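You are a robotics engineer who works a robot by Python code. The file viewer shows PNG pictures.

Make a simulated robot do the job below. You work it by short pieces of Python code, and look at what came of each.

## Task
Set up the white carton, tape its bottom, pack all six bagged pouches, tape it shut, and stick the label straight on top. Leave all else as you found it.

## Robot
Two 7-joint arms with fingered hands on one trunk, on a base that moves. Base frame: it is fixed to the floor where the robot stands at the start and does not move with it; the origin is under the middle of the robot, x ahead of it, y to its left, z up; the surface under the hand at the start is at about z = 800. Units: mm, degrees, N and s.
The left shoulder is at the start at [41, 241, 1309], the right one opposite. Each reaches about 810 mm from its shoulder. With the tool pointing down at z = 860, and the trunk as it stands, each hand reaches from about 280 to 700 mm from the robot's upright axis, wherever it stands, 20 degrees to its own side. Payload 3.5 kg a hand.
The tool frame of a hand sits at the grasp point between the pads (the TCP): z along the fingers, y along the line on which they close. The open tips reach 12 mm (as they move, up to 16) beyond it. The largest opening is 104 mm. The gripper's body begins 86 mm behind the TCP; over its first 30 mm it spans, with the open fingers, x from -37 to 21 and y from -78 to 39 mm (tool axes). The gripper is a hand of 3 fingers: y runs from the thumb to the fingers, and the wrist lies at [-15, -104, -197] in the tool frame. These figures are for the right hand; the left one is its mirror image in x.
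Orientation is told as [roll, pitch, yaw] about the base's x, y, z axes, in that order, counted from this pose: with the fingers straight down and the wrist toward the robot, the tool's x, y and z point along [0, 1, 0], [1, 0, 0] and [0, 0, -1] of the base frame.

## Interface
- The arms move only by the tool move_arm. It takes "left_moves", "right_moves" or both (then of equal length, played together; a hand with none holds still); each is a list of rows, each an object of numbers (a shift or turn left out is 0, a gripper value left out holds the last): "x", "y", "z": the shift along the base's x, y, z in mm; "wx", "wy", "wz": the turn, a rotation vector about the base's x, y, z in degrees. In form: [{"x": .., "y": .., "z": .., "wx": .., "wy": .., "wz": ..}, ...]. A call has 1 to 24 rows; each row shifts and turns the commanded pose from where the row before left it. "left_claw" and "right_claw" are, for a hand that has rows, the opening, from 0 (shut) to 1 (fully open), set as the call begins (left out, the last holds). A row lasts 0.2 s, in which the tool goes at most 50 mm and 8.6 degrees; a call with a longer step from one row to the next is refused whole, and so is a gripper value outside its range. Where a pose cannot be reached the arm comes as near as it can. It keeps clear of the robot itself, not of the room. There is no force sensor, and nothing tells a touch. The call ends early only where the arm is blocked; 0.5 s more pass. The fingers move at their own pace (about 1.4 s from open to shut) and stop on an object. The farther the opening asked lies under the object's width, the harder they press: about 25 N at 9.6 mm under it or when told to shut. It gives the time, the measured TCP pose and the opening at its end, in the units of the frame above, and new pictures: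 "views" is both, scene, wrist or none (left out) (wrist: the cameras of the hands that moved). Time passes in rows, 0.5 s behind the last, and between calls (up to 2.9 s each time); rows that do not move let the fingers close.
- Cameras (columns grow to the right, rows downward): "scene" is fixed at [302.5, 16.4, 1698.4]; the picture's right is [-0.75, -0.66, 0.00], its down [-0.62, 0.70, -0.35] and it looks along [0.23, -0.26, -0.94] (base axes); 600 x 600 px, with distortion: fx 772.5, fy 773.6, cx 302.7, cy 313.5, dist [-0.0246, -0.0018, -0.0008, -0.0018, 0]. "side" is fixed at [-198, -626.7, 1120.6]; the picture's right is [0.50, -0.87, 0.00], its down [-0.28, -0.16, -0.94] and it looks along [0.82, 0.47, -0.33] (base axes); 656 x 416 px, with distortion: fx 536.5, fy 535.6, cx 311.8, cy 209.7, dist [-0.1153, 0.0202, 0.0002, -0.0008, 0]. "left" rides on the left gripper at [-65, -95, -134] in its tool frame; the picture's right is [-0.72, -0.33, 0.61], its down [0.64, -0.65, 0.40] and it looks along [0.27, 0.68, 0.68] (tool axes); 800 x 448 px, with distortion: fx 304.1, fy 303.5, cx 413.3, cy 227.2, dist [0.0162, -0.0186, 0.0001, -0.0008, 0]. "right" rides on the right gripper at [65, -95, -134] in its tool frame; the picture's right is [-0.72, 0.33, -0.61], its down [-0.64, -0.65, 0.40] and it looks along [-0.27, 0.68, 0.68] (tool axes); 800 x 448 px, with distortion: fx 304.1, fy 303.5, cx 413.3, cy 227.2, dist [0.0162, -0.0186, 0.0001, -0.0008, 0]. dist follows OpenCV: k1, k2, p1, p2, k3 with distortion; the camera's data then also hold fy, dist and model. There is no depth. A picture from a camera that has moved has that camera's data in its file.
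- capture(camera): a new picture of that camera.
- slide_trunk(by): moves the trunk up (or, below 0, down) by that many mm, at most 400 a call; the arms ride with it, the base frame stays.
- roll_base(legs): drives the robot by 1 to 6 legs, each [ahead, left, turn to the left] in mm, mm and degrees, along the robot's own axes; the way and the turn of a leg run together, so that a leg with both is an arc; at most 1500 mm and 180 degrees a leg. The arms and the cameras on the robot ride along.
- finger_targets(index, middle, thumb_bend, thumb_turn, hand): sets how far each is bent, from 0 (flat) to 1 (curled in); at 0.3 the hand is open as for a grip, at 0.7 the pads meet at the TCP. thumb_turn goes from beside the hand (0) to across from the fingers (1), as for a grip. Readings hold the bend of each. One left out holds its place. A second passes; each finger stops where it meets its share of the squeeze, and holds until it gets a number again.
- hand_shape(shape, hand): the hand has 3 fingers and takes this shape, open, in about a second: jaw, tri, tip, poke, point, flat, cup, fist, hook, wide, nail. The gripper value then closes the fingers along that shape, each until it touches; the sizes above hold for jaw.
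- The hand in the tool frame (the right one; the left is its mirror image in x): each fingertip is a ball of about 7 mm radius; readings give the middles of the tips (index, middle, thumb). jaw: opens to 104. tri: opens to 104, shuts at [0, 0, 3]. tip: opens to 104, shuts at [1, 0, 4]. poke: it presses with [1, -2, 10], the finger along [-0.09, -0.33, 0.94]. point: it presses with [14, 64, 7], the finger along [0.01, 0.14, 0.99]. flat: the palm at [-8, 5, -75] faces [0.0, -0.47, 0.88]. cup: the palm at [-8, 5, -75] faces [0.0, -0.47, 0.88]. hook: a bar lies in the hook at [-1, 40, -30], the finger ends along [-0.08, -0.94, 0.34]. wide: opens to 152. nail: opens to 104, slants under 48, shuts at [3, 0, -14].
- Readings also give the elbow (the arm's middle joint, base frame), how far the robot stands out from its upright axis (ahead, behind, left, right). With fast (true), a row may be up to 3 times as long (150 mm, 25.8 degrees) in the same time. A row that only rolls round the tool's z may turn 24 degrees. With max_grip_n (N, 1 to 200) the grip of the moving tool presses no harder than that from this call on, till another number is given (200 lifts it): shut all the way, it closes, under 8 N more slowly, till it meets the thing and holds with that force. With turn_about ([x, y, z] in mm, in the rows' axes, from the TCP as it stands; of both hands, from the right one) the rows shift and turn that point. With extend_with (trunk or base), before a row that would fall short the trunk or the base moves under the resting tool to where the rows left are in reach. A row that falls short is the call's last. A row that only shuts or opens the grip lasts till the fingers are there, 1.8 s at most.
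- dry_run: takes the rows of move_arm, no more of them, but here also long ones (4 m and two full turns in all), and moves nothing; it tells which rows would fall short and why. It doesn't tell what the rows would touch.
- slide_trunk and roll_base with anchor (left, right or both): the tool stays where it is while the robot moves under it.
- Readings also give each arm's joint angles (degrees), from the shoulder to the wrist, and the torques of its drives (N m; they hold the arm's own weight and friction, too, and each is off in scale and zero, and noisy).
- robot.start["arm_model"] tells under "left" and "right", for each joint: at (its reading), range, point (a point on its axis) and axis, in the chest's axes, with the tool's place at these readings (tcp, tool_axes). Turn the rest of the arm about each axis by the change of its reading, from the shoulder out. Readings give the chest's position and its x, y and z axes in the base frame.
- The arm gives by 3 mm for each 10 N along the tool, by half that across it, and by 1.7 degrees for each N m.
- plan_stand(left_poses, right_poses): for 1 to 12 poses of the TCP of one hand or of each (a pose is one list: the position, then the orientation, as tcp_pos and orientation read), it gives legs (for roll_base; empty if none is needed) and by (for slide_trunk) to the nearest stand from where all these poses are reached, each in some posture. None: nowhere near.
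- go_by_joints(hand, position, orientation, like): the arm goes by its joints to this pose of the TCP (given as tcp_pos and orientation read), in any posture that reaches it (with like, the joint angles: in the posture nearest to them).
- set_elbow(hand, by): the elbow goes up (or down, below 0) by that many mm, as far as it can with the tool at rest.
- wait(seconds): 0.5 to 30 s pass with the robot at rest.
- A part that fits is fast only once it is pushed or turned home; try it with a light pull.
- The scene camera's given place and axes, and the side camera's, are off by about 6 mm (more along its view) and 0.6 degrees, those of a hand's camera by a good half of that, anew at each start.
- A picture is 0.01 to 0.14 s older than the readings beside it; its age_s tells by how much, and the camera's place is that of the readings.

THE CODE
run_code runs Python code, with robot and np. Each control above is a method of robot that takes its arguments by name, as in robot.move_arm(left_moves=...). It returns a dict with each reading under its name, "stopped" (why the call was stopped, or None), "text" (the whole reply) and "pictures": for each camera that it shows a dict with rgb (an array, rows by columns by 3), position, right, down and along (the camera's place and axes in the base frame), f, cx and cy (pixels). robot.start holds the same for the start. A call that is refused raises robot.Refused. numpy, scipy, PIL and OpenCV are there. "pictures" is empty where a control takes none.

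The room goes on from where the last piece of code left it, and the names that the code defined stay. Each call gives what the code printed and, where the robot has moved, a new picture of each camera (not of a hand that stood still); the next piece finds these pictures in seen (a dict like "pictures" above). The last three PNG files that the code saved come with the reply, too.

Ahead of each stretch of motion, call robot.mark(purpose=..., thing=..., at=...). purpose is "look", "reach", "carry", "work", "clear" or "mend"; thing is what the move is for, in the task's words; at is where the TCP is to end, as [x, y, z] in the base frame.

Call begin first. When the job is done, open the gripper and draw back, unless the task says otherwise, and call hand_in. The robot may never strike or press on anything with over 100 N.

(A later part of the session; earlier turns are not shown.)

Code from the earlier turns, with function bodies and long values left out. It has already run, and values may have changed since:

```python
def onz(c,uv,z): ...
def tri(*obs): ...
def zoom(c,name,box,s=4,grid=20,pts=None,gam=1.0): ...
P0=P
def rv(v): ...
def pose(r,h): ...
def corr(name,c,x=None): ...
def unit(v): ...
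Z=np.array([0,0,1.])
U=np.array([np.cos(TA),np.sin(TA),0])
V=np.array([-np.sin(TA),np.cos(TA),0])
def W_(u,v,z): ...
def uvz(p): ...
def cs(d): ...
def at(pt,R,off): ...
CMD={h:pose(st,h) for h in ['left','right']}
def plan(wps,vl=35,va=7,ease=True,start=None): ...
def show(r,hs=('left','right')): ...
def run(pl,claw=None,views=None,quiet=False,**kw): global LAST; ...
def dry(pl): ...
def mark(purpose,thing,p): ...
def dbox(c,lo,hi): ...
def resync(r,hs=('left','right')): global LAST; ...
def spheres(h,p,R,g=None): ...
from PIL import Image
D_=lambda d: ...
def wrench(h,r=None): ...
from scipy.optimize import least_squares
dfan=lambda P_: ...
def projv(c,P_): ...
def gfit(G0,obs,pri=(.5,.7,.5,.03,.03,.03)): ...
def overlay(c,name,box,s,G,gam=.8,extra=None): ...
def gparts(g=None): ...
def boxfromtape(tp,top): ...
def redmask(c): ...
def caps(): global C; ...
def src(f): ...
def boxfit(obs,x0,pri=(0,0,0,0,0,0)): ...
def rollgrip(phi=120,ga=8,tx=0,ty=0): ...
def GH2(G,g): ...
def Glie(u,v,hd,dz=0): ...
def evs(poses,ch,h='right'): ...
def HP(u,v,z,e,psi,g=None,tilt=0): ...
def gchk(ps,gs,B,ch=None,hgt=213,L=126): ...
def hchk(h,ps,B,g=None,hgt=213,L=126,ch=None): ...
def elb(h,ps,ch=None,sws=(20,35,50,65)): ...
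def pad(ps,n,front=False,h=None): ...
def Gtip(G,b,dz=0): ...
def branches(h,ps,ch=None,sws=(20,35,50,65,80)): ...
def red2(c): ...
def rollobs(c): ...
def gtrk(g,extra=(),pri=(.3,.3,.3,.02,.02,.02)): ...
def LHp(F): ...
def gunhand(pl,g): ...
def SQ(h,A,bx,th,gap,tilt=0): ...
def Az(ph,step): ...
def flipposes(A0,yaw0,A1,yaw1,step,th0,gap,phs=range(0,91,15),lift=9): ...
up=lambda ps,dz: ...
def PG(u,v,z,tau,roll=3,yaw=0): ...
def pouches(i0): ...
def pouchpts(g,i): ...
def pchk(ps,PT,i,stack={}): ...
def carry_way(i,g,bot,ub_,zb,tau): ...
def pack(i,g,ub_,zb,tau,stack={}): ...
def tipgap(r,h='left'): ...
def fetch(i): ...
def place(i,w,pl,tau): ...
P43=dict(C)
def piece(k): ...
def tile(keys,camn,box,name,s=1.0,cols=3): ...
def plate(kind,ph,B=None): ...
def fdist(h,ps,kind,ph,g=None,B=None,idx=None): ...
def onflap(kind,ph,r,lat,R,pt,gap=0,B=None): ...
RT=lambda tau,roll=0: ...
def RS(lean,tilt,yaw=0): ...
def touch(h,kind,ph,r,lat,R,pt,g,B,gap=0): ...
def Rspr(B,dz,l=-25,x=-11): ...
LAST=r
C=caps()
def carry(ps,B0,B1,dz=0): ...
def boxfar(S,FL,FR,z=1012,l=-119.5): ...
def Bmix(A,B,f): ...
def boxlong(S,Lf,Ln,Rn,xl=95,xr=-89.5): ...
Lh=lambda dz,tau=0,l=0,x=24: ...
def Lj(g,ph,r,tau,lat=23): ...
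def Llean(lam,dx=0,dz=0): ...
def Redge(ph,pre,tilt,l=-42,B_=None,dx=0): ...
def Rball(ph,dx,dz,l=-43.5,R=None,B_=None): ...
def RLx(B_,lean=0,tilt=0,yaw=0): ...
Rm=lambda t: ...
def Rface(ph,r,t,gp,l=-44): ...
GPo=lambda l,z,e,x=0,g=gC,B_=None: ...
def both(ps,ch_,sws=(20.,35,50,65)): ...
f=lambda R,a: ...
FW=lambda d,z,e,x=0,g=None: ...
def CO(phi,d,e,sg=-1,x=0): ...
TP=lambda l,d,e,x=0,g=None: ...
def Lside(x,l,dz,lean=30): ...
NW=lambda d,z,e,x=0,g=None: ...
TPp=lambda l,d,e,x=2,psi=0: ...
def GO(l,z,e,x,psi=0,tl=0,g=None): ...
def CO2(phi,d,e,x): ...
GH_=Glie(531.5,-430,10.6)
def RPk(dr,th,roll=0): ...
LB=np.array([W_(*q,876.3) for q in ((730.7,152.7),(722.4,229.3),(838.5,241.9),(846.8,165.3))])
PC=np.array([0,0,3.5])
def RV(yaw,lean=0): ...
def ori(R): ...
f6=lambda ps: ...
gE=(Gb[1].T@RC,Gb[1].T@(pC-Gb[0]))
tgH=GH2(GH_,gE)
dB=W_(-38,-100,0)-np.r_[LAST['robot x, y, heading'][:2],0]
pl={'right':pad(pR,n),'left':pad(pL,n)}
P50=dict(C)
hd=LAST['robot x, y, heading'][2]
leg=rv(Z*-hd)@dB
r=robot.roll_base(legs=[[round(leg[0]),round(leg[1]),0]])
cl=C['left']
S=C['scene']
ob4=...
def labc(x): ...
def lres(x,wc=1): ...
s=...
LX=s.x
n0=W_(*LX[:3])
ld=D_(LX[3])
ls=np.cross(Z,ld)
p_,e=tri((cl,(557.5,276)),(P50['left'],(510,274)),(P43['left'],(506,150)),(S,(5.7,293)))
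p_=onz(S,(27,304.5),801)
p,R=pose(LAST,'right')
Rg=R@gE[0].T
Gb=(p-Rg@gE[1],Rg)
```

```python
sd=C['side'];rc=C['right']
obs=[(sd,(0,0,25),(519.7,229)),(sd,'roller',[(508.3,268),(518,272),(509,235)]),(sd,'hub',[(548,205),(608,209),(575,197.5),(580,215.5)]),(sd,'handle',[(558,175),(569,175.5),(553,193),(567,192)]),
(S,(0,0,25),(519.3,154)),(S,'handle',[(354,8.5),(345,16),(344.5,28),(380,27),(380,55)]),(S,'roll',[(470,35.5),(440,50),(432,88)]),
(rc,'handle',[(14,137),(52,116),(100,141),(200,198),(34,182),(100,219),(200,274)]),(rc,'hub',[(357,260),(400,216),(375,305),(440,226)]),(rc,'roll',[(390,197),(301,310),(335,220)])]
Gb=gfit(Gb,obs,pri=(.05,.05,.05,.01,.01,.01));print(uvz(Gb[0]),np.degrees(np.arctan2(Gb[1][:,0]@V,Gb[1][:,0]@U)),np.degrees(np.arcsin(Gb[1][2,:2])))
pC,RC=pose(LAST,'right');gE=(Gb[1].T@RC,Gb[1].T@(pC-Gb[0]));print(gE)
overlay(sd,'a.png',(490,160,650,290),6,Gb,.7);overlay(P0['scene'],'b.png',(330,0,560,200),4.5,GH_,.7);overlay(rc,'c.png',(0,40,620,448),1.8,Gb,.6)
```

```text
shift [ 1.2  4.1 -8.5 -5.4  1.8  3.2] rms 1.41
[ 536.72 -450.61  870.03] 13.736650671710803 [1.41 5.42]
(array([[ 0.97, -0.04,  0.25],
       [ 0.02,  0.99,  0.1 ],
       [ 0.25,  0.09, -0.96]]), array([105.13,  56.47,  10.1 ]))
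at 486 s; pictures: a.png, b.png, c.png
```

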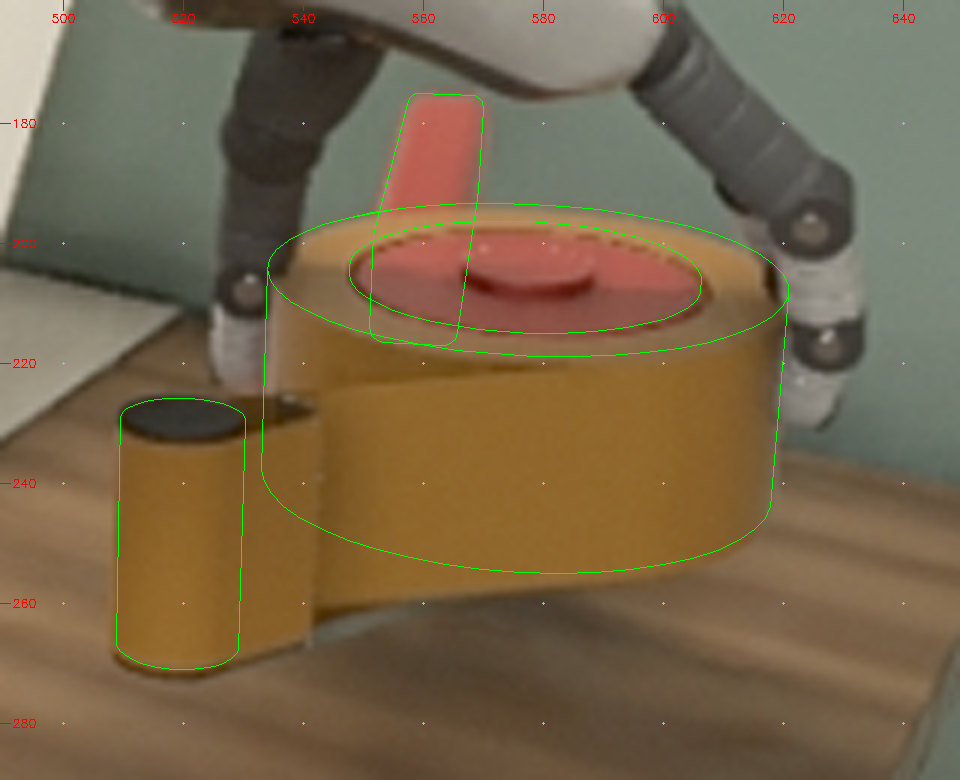

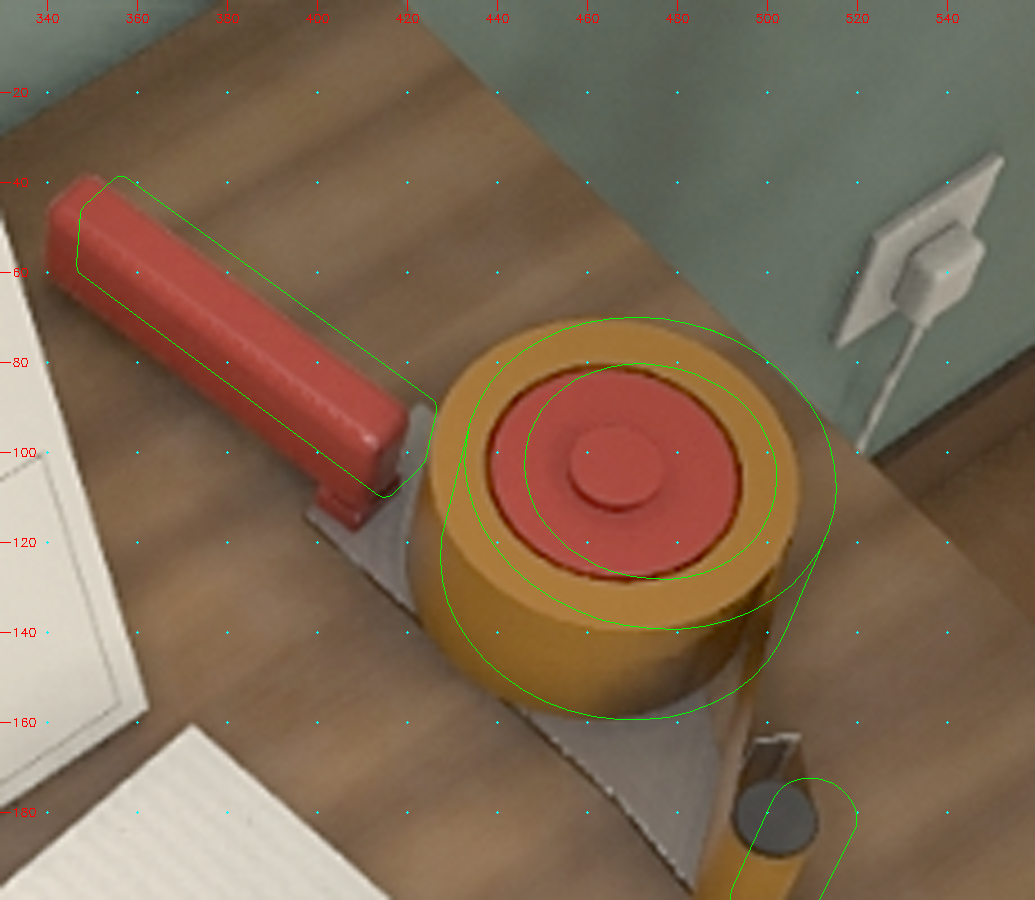

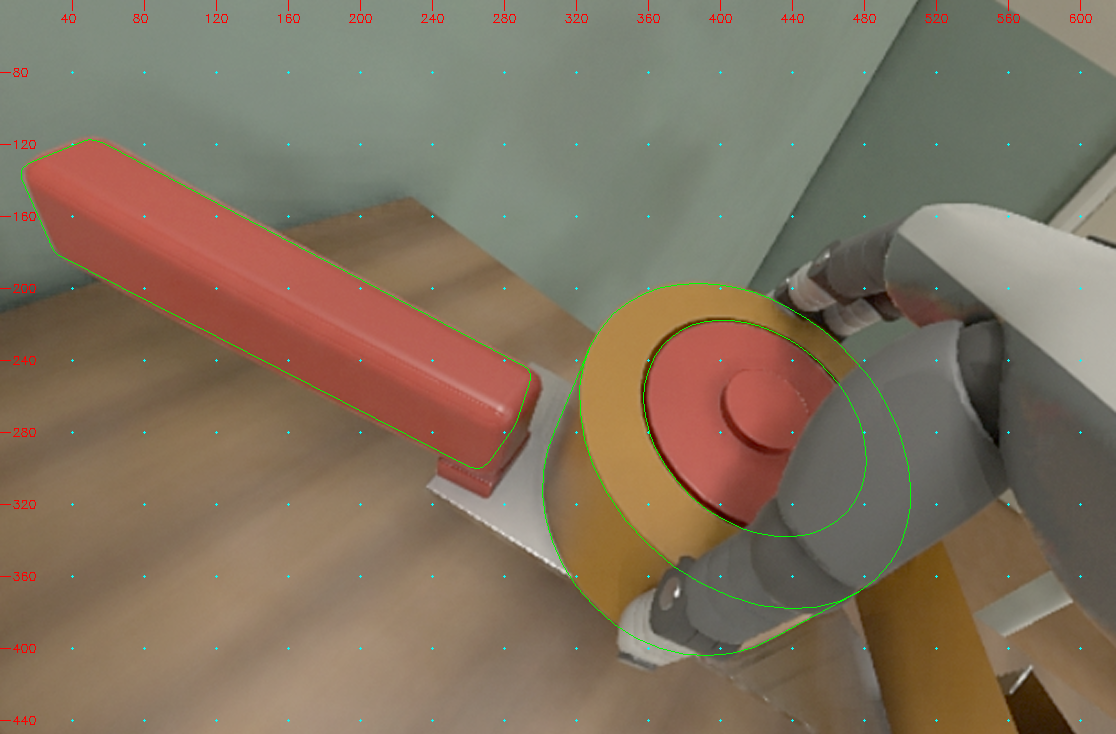

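```python
c0=corr('scene',P0['scene']);overlay(c0,'b.png',(330,0,560,220),3,GH_,.7)
tgH=GH2(GH_,gE);n0=W_(728.4,188.6,874.2);ld=D_(6.5);ls=np.cross(Z,ld);Rk=RPk(6.5,41)
pick=at(n0+ld*17,Rk,PC)
wR=[up(tgH,22),up(tgH,7),up(tgH,-.5)];wL=[at(n0-ld*18+Z*16,Rk,PC),at(n0-ld*6+Z*1.5,Rk,PC),pick]
pR=plan({'right':wR},vl=12,va=3)['right'];pL=plan({'left':wL},vl=14,va=3)['left'];n=max(len(pR),len(pL));pl={'right':pad(pR,n),'left':pad(pL,n)};print(len(pR),len(pL))
print([(((p+R@np.array([0,-21.7,3.2]))-n0)@np.array([ld,Z]).T).round().tolist() for p,R in pL],[(((p+R@np.array([0,19.5,4.3]))-n0)@np.array([ld,Z]).T).round().tolist() for p,R in pL])
print(min((dbox(uvz(spheres('left',*ps,.26)[0]),(408,163,800),(705,300,838))-spheres('left',*ps,.26)[1]).min() for ps in pL).round());d=dry(pl)
if 'every row' in d['text']:
    mark('carry','tape gun back to its place',tgH[0]);r=run(pl);print(wrench('right'),r['right_fingertips'],dfan(np.array(r['right_elbow'])))
    caps();zoom(C['left'],'a.png',(340,170,560,370),5,10,list(labc(LX).values()),.8);overlay(C['side'],'c.png',(470,170,630,310),5,GH_,.7)
```

```text
6 7
[[-41.0, 26.0], [-38.0, 14.0], [-34.0, 2.0], [-27.0, -10.0], [-17.0, -15.0], [-5.0, -16.0], [3.0, -16.0]] [[-13.0, 57.0], [-10.0, 44.0], [-6.0, 33.0], [1.0, 21.0], [11.0, 15.0], [23.0, 14.0], [30.0, 14.0]]
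12.0
every row is in reach
left fingertips at the last pose, as now bent (base frame): [[781.0, 31.0, 888.0], [783.0, 48.0, 888.0], [754.0, 40.0, 857.0]]
right fingertips at the last pose, as now bent (base frame): [[542.0, -647.0, 844.0], [526.0, -645.0, 836.0], [543.0, -529.0, 831.0]]
right uvz [ 644.37 -463.13  837.4 ] xyz [ 539.1 -582.3  837.4] err [-0.23  3.14 -0.2 ] [-0.15  0.04  0.14] gap 99.3 q [82, 39, -86, 66, 36, -87, 126]
left uvz [743.36 189.91 875.9 ] xyz [766.3  37.9 875.9] err [ 0.62 -0.44 -0.6 ] [-0.08 -0.19  0.12] gap 26.9 q [64, 19, -60, 48, -50, -25, 108]
(array([-1.4, 20.9, -2. ]), array([-0.09,  0.03,  0.08])) [[5.7, 62.8, 1.9], [-11.3, 60.0, 5.1], [1.3, -57.2, 2.5]] 168.17871639165872
at 488 s; pictures: scene, right, left, side, b.png, a.png, c.png
```

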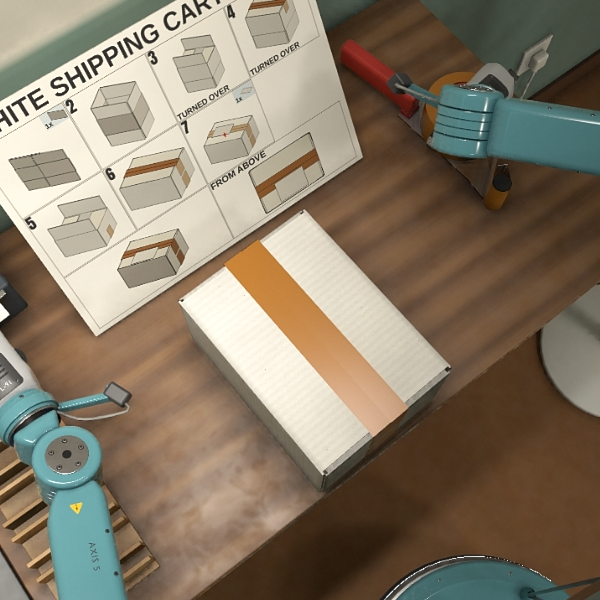

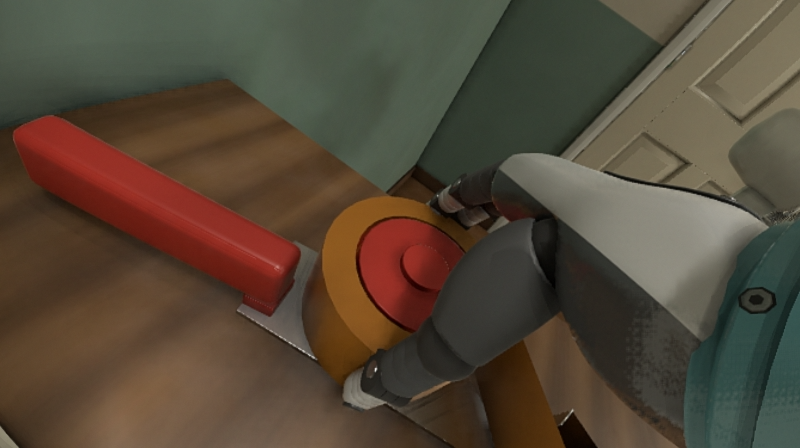

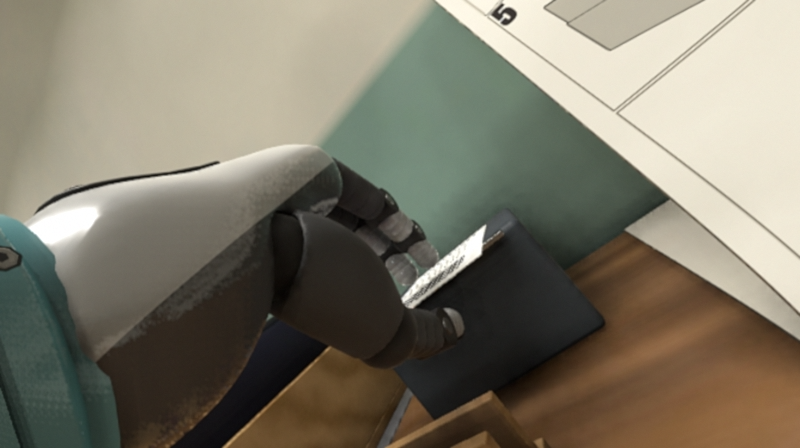

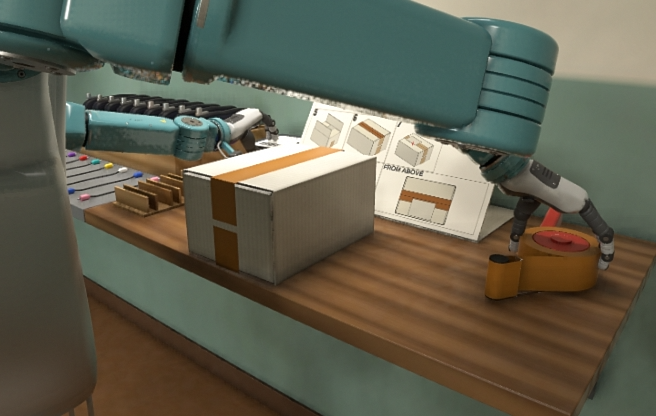

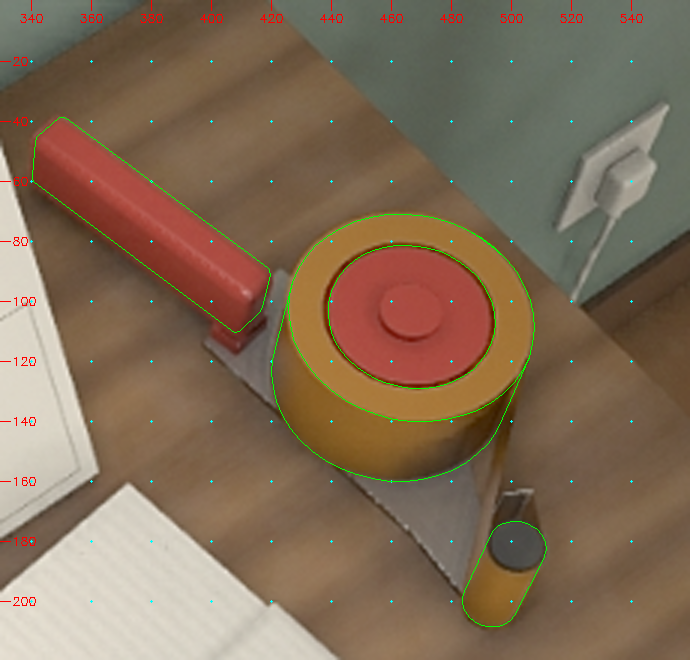

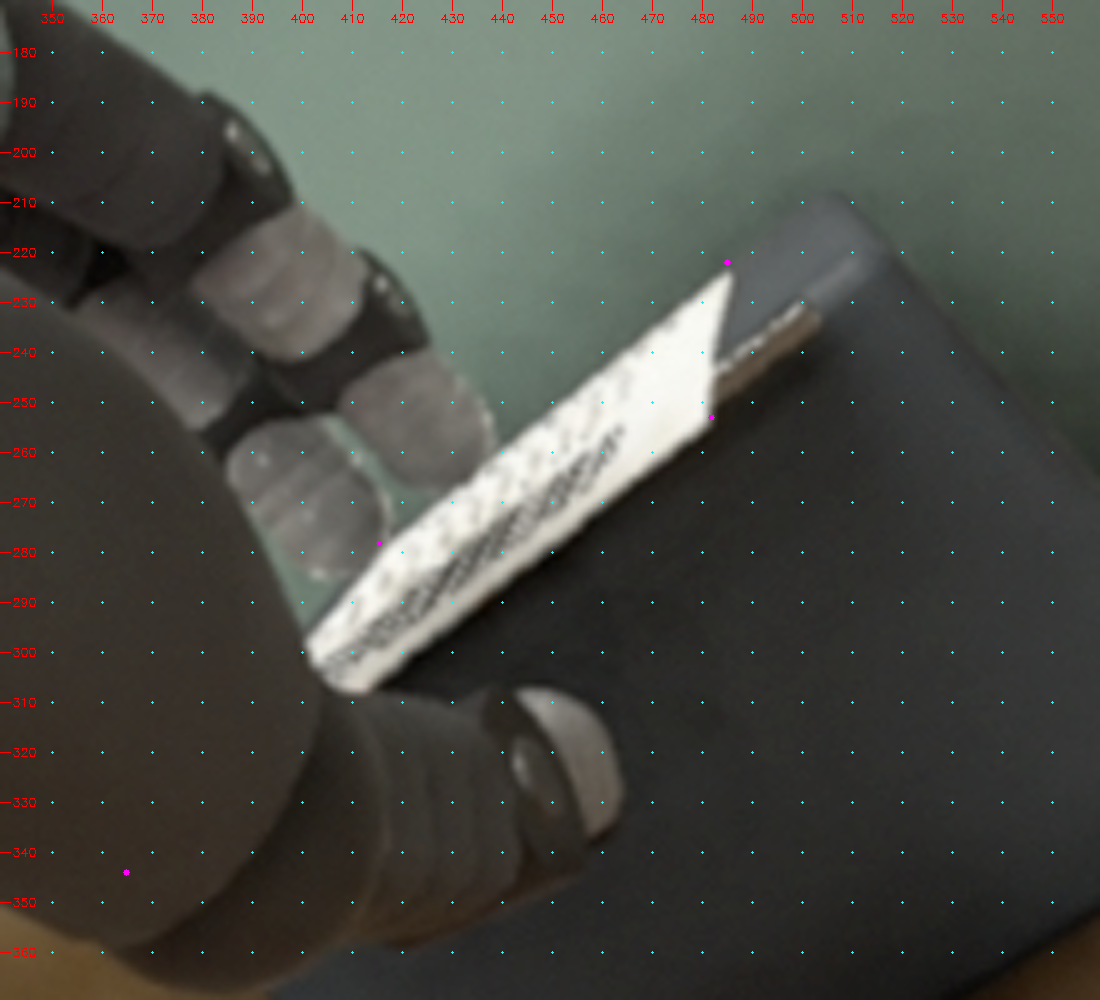

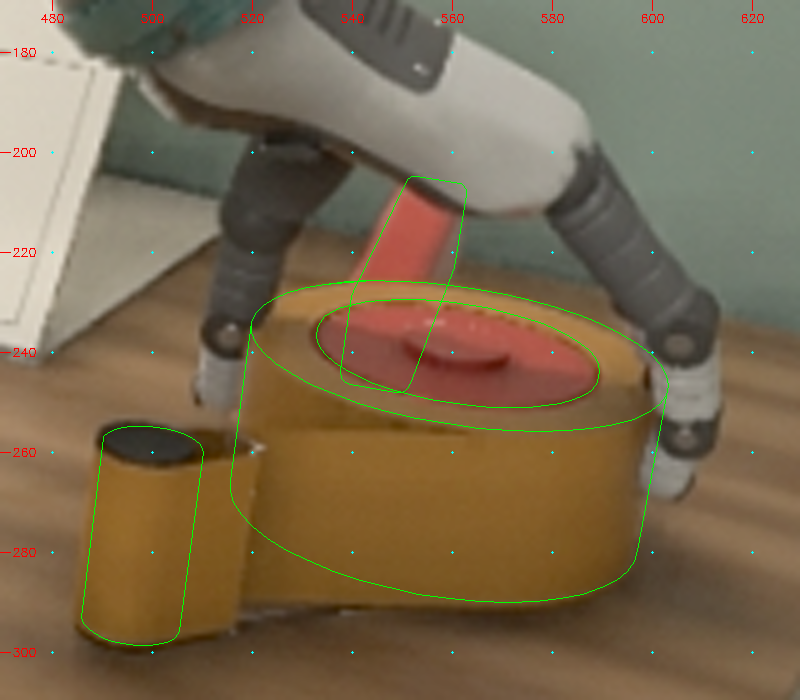

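```python
mark('reach','label',pick[0]);r=run({'left':[CMD['left']],'right':[CMD['right']]},claw={'left':0,'right':.95},max_grip_n=10);print(r['left_fingertips'],r['left_bend'],r['right_fingertips'],r['clock'])
caps();zoom(C['left'],'a.png',(340,170,560,370),5,10,list(labc(LX).values()),.8)
```

```text
left uvz [741.69 190.6  880.1 ] xyz [764.8  38.9 880.1] err [-0.88  0.56  3.6 ] [-0.18 -0.59 -0.15] gap 5.0 q [64, 19, -60, 48, -50, -26, 108]
right uvz [ 644.87 -465.07  836.8 ] xyz [ 539.2 -584.3  836.8] err [-0.13  1.14 -0.8 ] [-0.05 -0.06  0.05] gap 144.7 q [82, 39, -86, 66, 36, -86, 126]
[[-6.5, 9.2, 4.6], [10.8, 10.4, 4.7], [-0.1, -7.2, 1.6]] [0.69, 0.67, 0.73, 1.0] [[5.4, 79.8, -11.8], [-11.2, 79.3, -10.3], [0.4, -81.4, -12.6]] 489.9
at 490 s; pictures: scene, right, left, side, a.png
```

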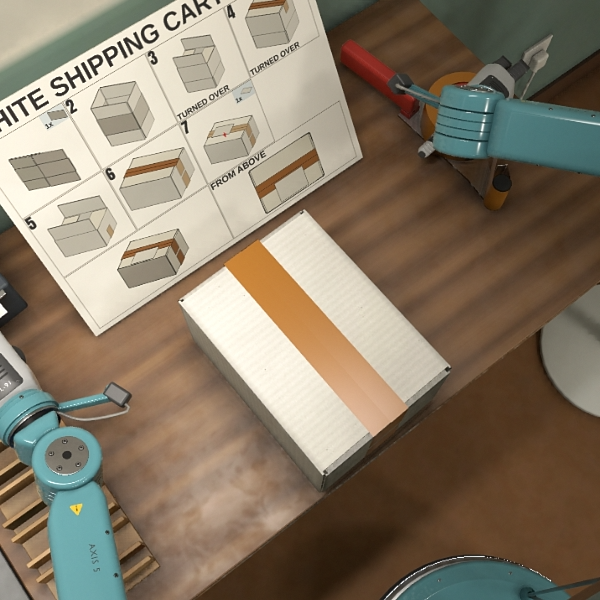

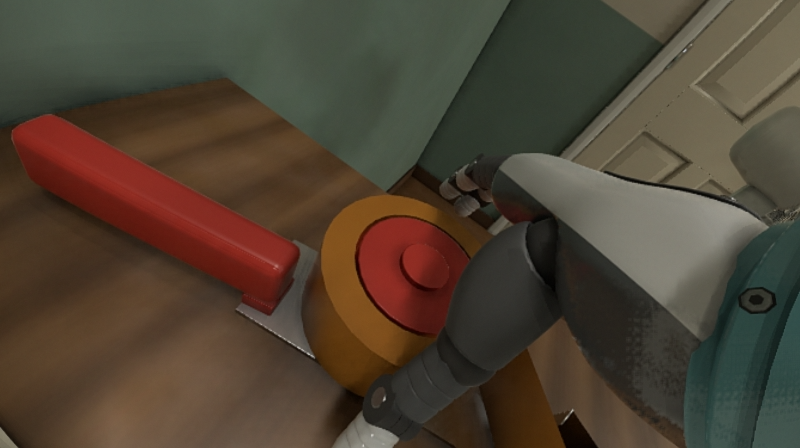

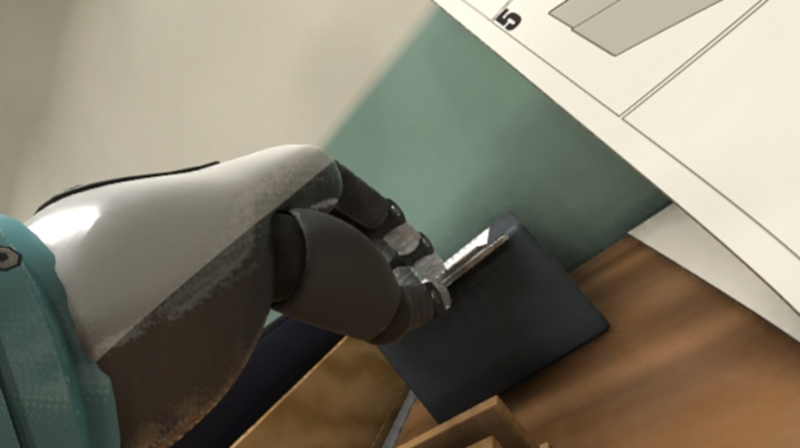

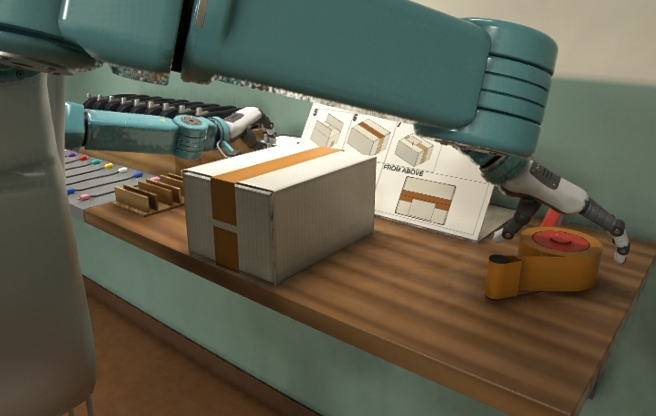

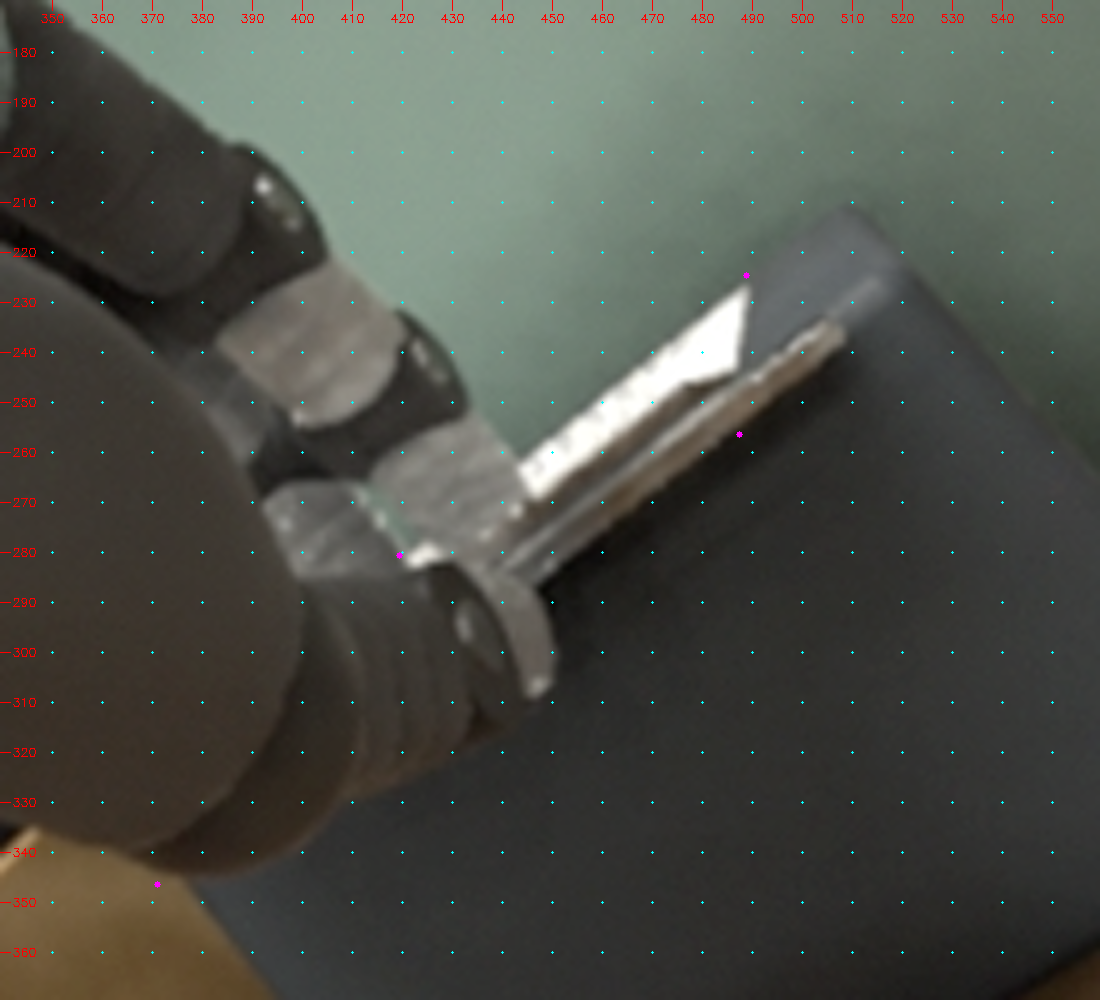

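```python
resync(LAST,('left',));L_=CMD['left'];R_=CMD['right']
wL=[(L_[0]+Z*12+ld*2,L_[1]),(L_[0]+Z*40+ld*12,L_[1]),(L_[0]+Z*72+ld*18,L_[1]),(L_[0]+Z*100+ld*12,L_[1])]
pL=plan({'left':wL},vl=13)['left'];n=len(pL)
pR=plan({'right':[(R_[0]+Z*32-U*2,R_[1]),(R_[0]+Z*70-U*8+V*6,rv(Z*8)@R_[1])]},vl=16)['right'];pl={'left':pL,'right':pad(pR,n)};print(n,len(pR))
mark('carry','label',wL[-1][0]);r=run(pl);print(r['left_fingertips'],wrench('left'))
caps();zoom(C['left'],'a.png',(330,170,630,420),4,20,None,.8);zoom(C['side'],'b.png',(190,40,340,170),7,10,None,.8)
```

```text
9 6
left uvz [755.26 192.13 975.6 ] xyz [778.4  37.7 975.6] err [ 1.65 -0.15 -4.5 ] [-0.02  0.5   0.02] gap 5.6 q [74, 26, -66, 60, -20, -31, 87]
right uvz [ 636.87 -460.37  906.5 ] xyz [ 532.3 -578.1  906.5] err [-0.39 -0.13 -1.1 ] [ 0.05 -0.06  0.15] gap 144.8 q [88, 47, -86, 80, 39, -90, 119]
[[-6.7, 6.5, 3.8], [10.8, 7.4, 2.3], [-1.2, -4.7, 1.3]] (array([  0.4,  -0.1, -20.8]), array([-0.01,  0.3 ,  0.01]))
at 492 s; pictures: scene, right, left, side, a.png, b.png
```

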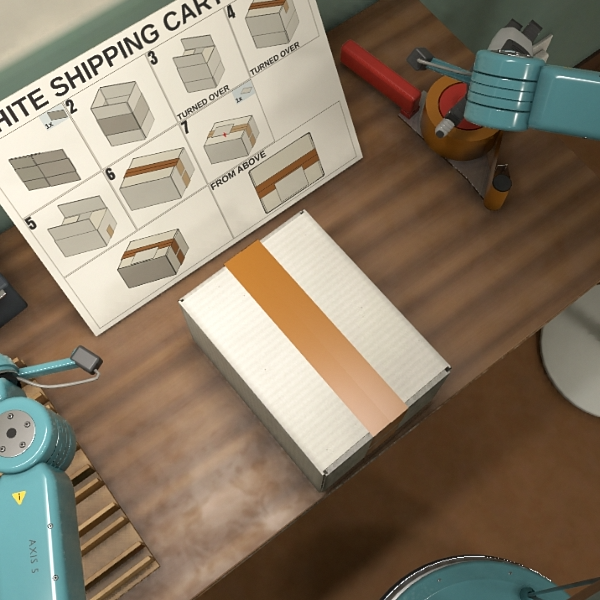

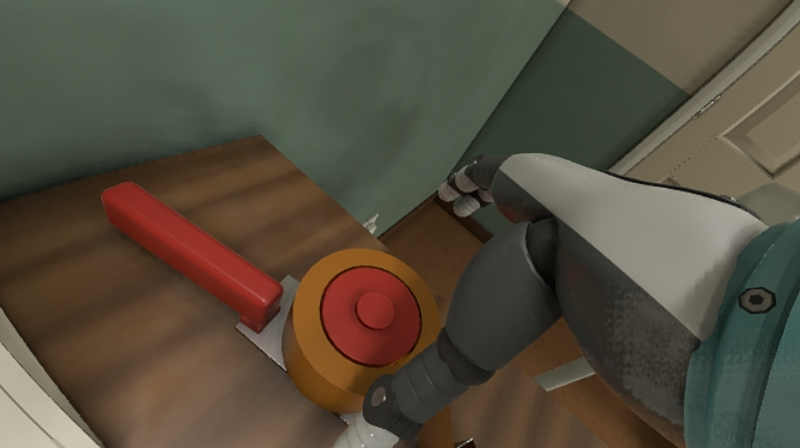

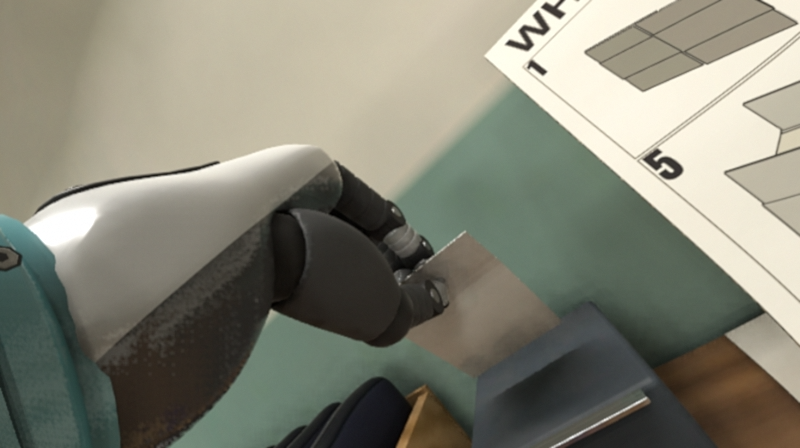

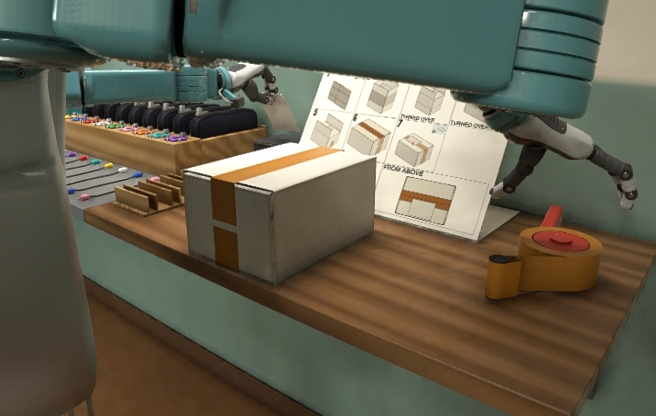

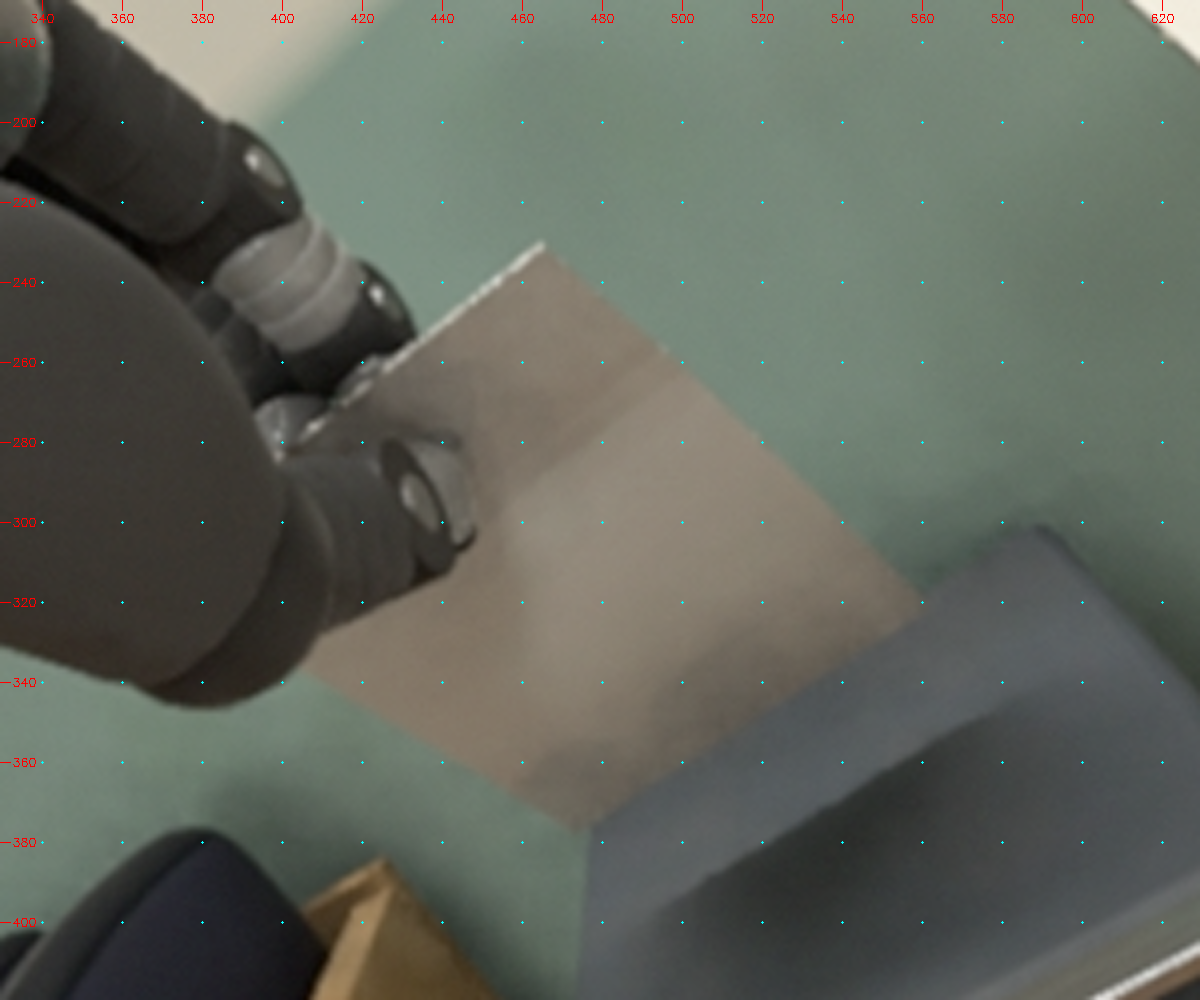

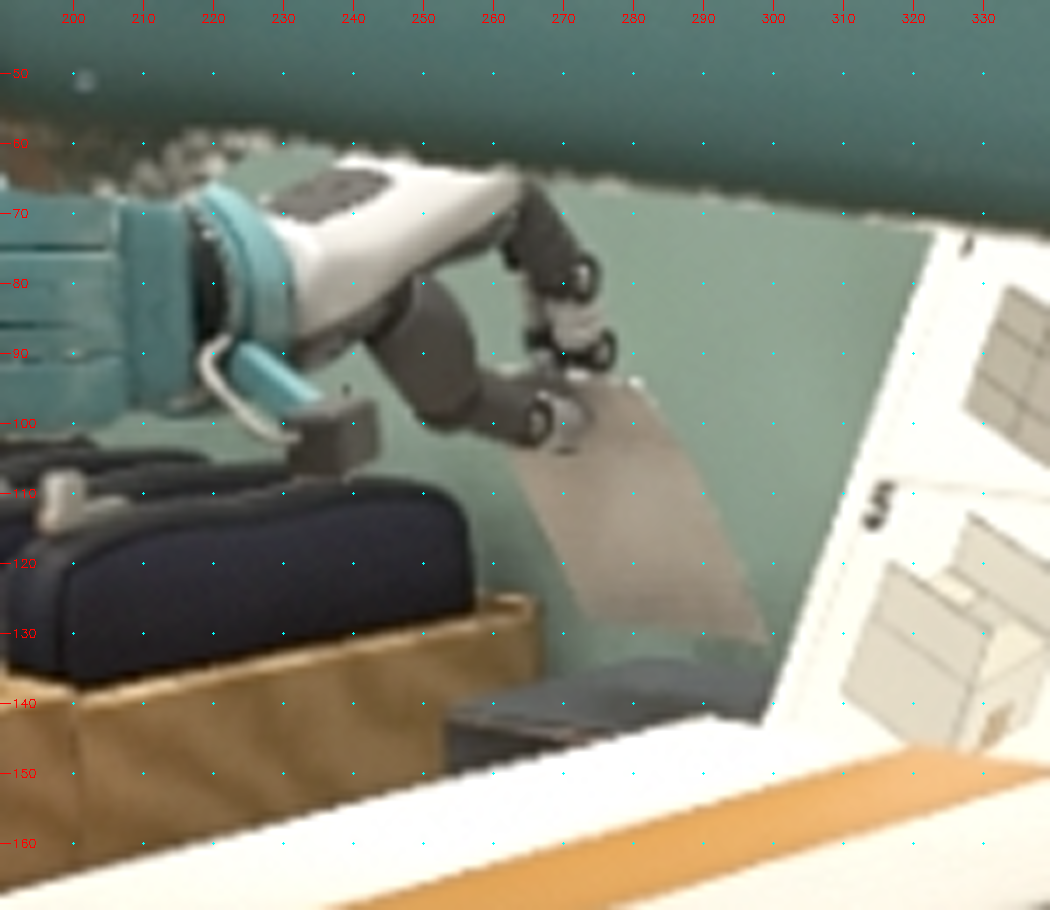

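```python
cl=C['left'];sd=C['side'];P52=dict(C);p,R=pose(LAST,'left');LP={}
for k,a,b in (('FR',(560.5,320),(299.2,131.5)),('FL',(476,377.5),(273.5,128)),('NR',(465,230),(281,93.7)),('HR',(498,259),(288,103))):
    q,e=tri((cl,a),(sd,b));LP[k]=q;print(k,uvz(q).round(1),((q-p)@R).round(1),e.round(1))
print(np.linalg.norm(LP['FR']-LP['FL']),np.linalg.norm(LP['FR']-LP['HR']),np.linalg.norm(LP['HR']-LP['NR']))
def labm(x,L1=86.5,L0=26,Wd=76.5):
    """label in the tool frame: x = hinge centre (3), rotvec (3), tab angle"""
    Rl=rv(np.array(x[3:6]));c0_=np.array(x[:3]);ax,nn,al=Rl.T;tb=-al*cs(x[6])[0]+nn*cs(x[6])[1]
    return {'FR':c0_+al*L1-ax*Wd/2,'FL':c0_+al*L1+ax*Wd/2,'HR':c0_-ax*Wd/2,'HL':c0_+ax*Wd/2,'NR':c0_+tb*L0-ax*Wd/2,'NL':c0_+tb*L0+ax*Wd/2}
def fitlab(obs,x0,lines=(),pri=0.02):
    p,R=pose(LAST,'left')
    def f(x):
        m=labm(x);o=[(projv(c,(p+R@m[k])[None])[0]-q)*w for c,k,q,w in obs]
        for c,k1,k2,q,w in lines:
            a,b=projv(c,np.array([p+R@m[k1],p+R@m[k2]]));d_=unit(b-a);o.append([((q[0]-a[0])*d_[1]-(q[1]-a[1])*d_[0])*w])
        return np.concatenate(o+[(np.array(x)-x0)*pri])
    s=least_squares(f,x0);print(s.x.round(1),'rms',np.sqrt(np.mean(s.fun**2)).round(2));return s.x
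XL=fitlab([(cl,'FR',(560.5,320),1),(cl,'FL',(476,377.5),1),(cl,'NR',(465,230),1),(cl,'HR',(498,259),.4),(sd,'FR',(299.2,131.5),1),(sd,'FL',(273.5,128),1),(sd,'NR',(281,93.7),1)],np.array([0,0,12,0,0,0,0.]),[(cl,'NR','NL',(405,277),1),(cl,'HL','FL',(410,340),1),(cl,'HR','HL',(458,291),.5)])
print({k:v.round(1).tolist() for k,v in labm(XL).items()})
```

```text
FR [815.5 162.9 897.5] [-35.5 -22.1  94. ] [0.5 0.5]
FL [802.2 232.2 899. ] [ 34.9 -24.3  88.7] [1.3 1.3]
NR [752.6 155.4 987.5] [-36.2   4.5 -12.7] [1.5 1.5]
HR [775.1 157.7 964. ] [-36.4   1.5  19.7] [2.8 2.8]
70.66622931537611 77.89630517128101 32.602603665224464
[ 2.7 -1.3 17.2 13.   0.4  0.3  7.2] rms 1.09
{'FR': [-34.9, -20.9, 101.7], 'FL': [41.6, -20.5, 101.3], 'HR': [-35.5, -1.5, 17.4], 'HL': [41.0, -1.1, 17.0], 'NR': [-35.7, 7.5, -7.0], 'NL': [40.8, 7.9, -7.4]}
at 492 s; pictures: none, as the robot has not moved
```

```python
C=caps()
Image.fromarray(C['scene']['rgb']).resize((1200,1200),Image.BICUBIC).save('a.png')
Image.fromarray(C['side']['rgb']).resize((1312,832),Image.BICUBIC).save('b.png')
Image.fromarray(C['left']['rgb']).resize((1600,896),Image.BICUBIC).save('c.png')
print(LAST['text'])
```

```text
clock: 492.2
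left_tcp_pos: [778.4, 37.7, 975.6]
left_orientation: [-0.3, -49.1, -4.9]
left_finger_gap: 5.6
left_shape: jaw
left_bend: [0.71, 0.7, 0.68, 1.0]
left_fingertips: [[-6.7, 6.5, 3.8], [10.8, 7.4, 2.3], [-1.2, -4.7, 1.3]]
left_joint angles: [74.5, 25.6, -66.2, 59.7, -20.5, -31.0, 86.6]
left_joint torques: [14.41, 1.49, 6.2, 1.2, -0.61, 0.07, 0.09]
left_elbow: [324.2, 214.2, 1044.8]
right_tcp_pos: [532.3, -578.1, 906.5]
right_orientation: [14.9, -5.2, -85.2]
right_finger_gap: 144.8
right_shape: wide
right_bend: [0.17, 0.18, 0.0, 1.0]
right_fingertips: [[6.6, 79.0, -11.8], [-11.2, 79.3, -10.3], [0.4, -81.4, -12.6]]
right_joint angles: [88.4, 46.6, -85.6, 80.1, 38.8, -90.0, 118.8]
right_joint torques: [13.2, 0.85, 5.35, 0.23, -0.75, -0.15, 0.1]
right_elbow: [198.8, -564.5, 1110.6]
left joints allow a turn about the tool's z of: [70.0, -80.0]
right joints allow a turn about the tool's z of: [60.0, -80.0]
trunk travel left (down, up): [-252.0, 502.0]
robot x, y, heading: [-55.9, -90.8, -6.3]
stands out: [834.0, 240.0, 422.0, 512.0]
chest position: [5.2, -100.6, 1158.8]
chest axes: [[0.9796, -0.1092, -0.1686], [0.1108, 0.9938, 0.0], [0.1676, -0.0187, 0.9857]]
at 492 s; pictures: a.png, b.png, c.png
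```

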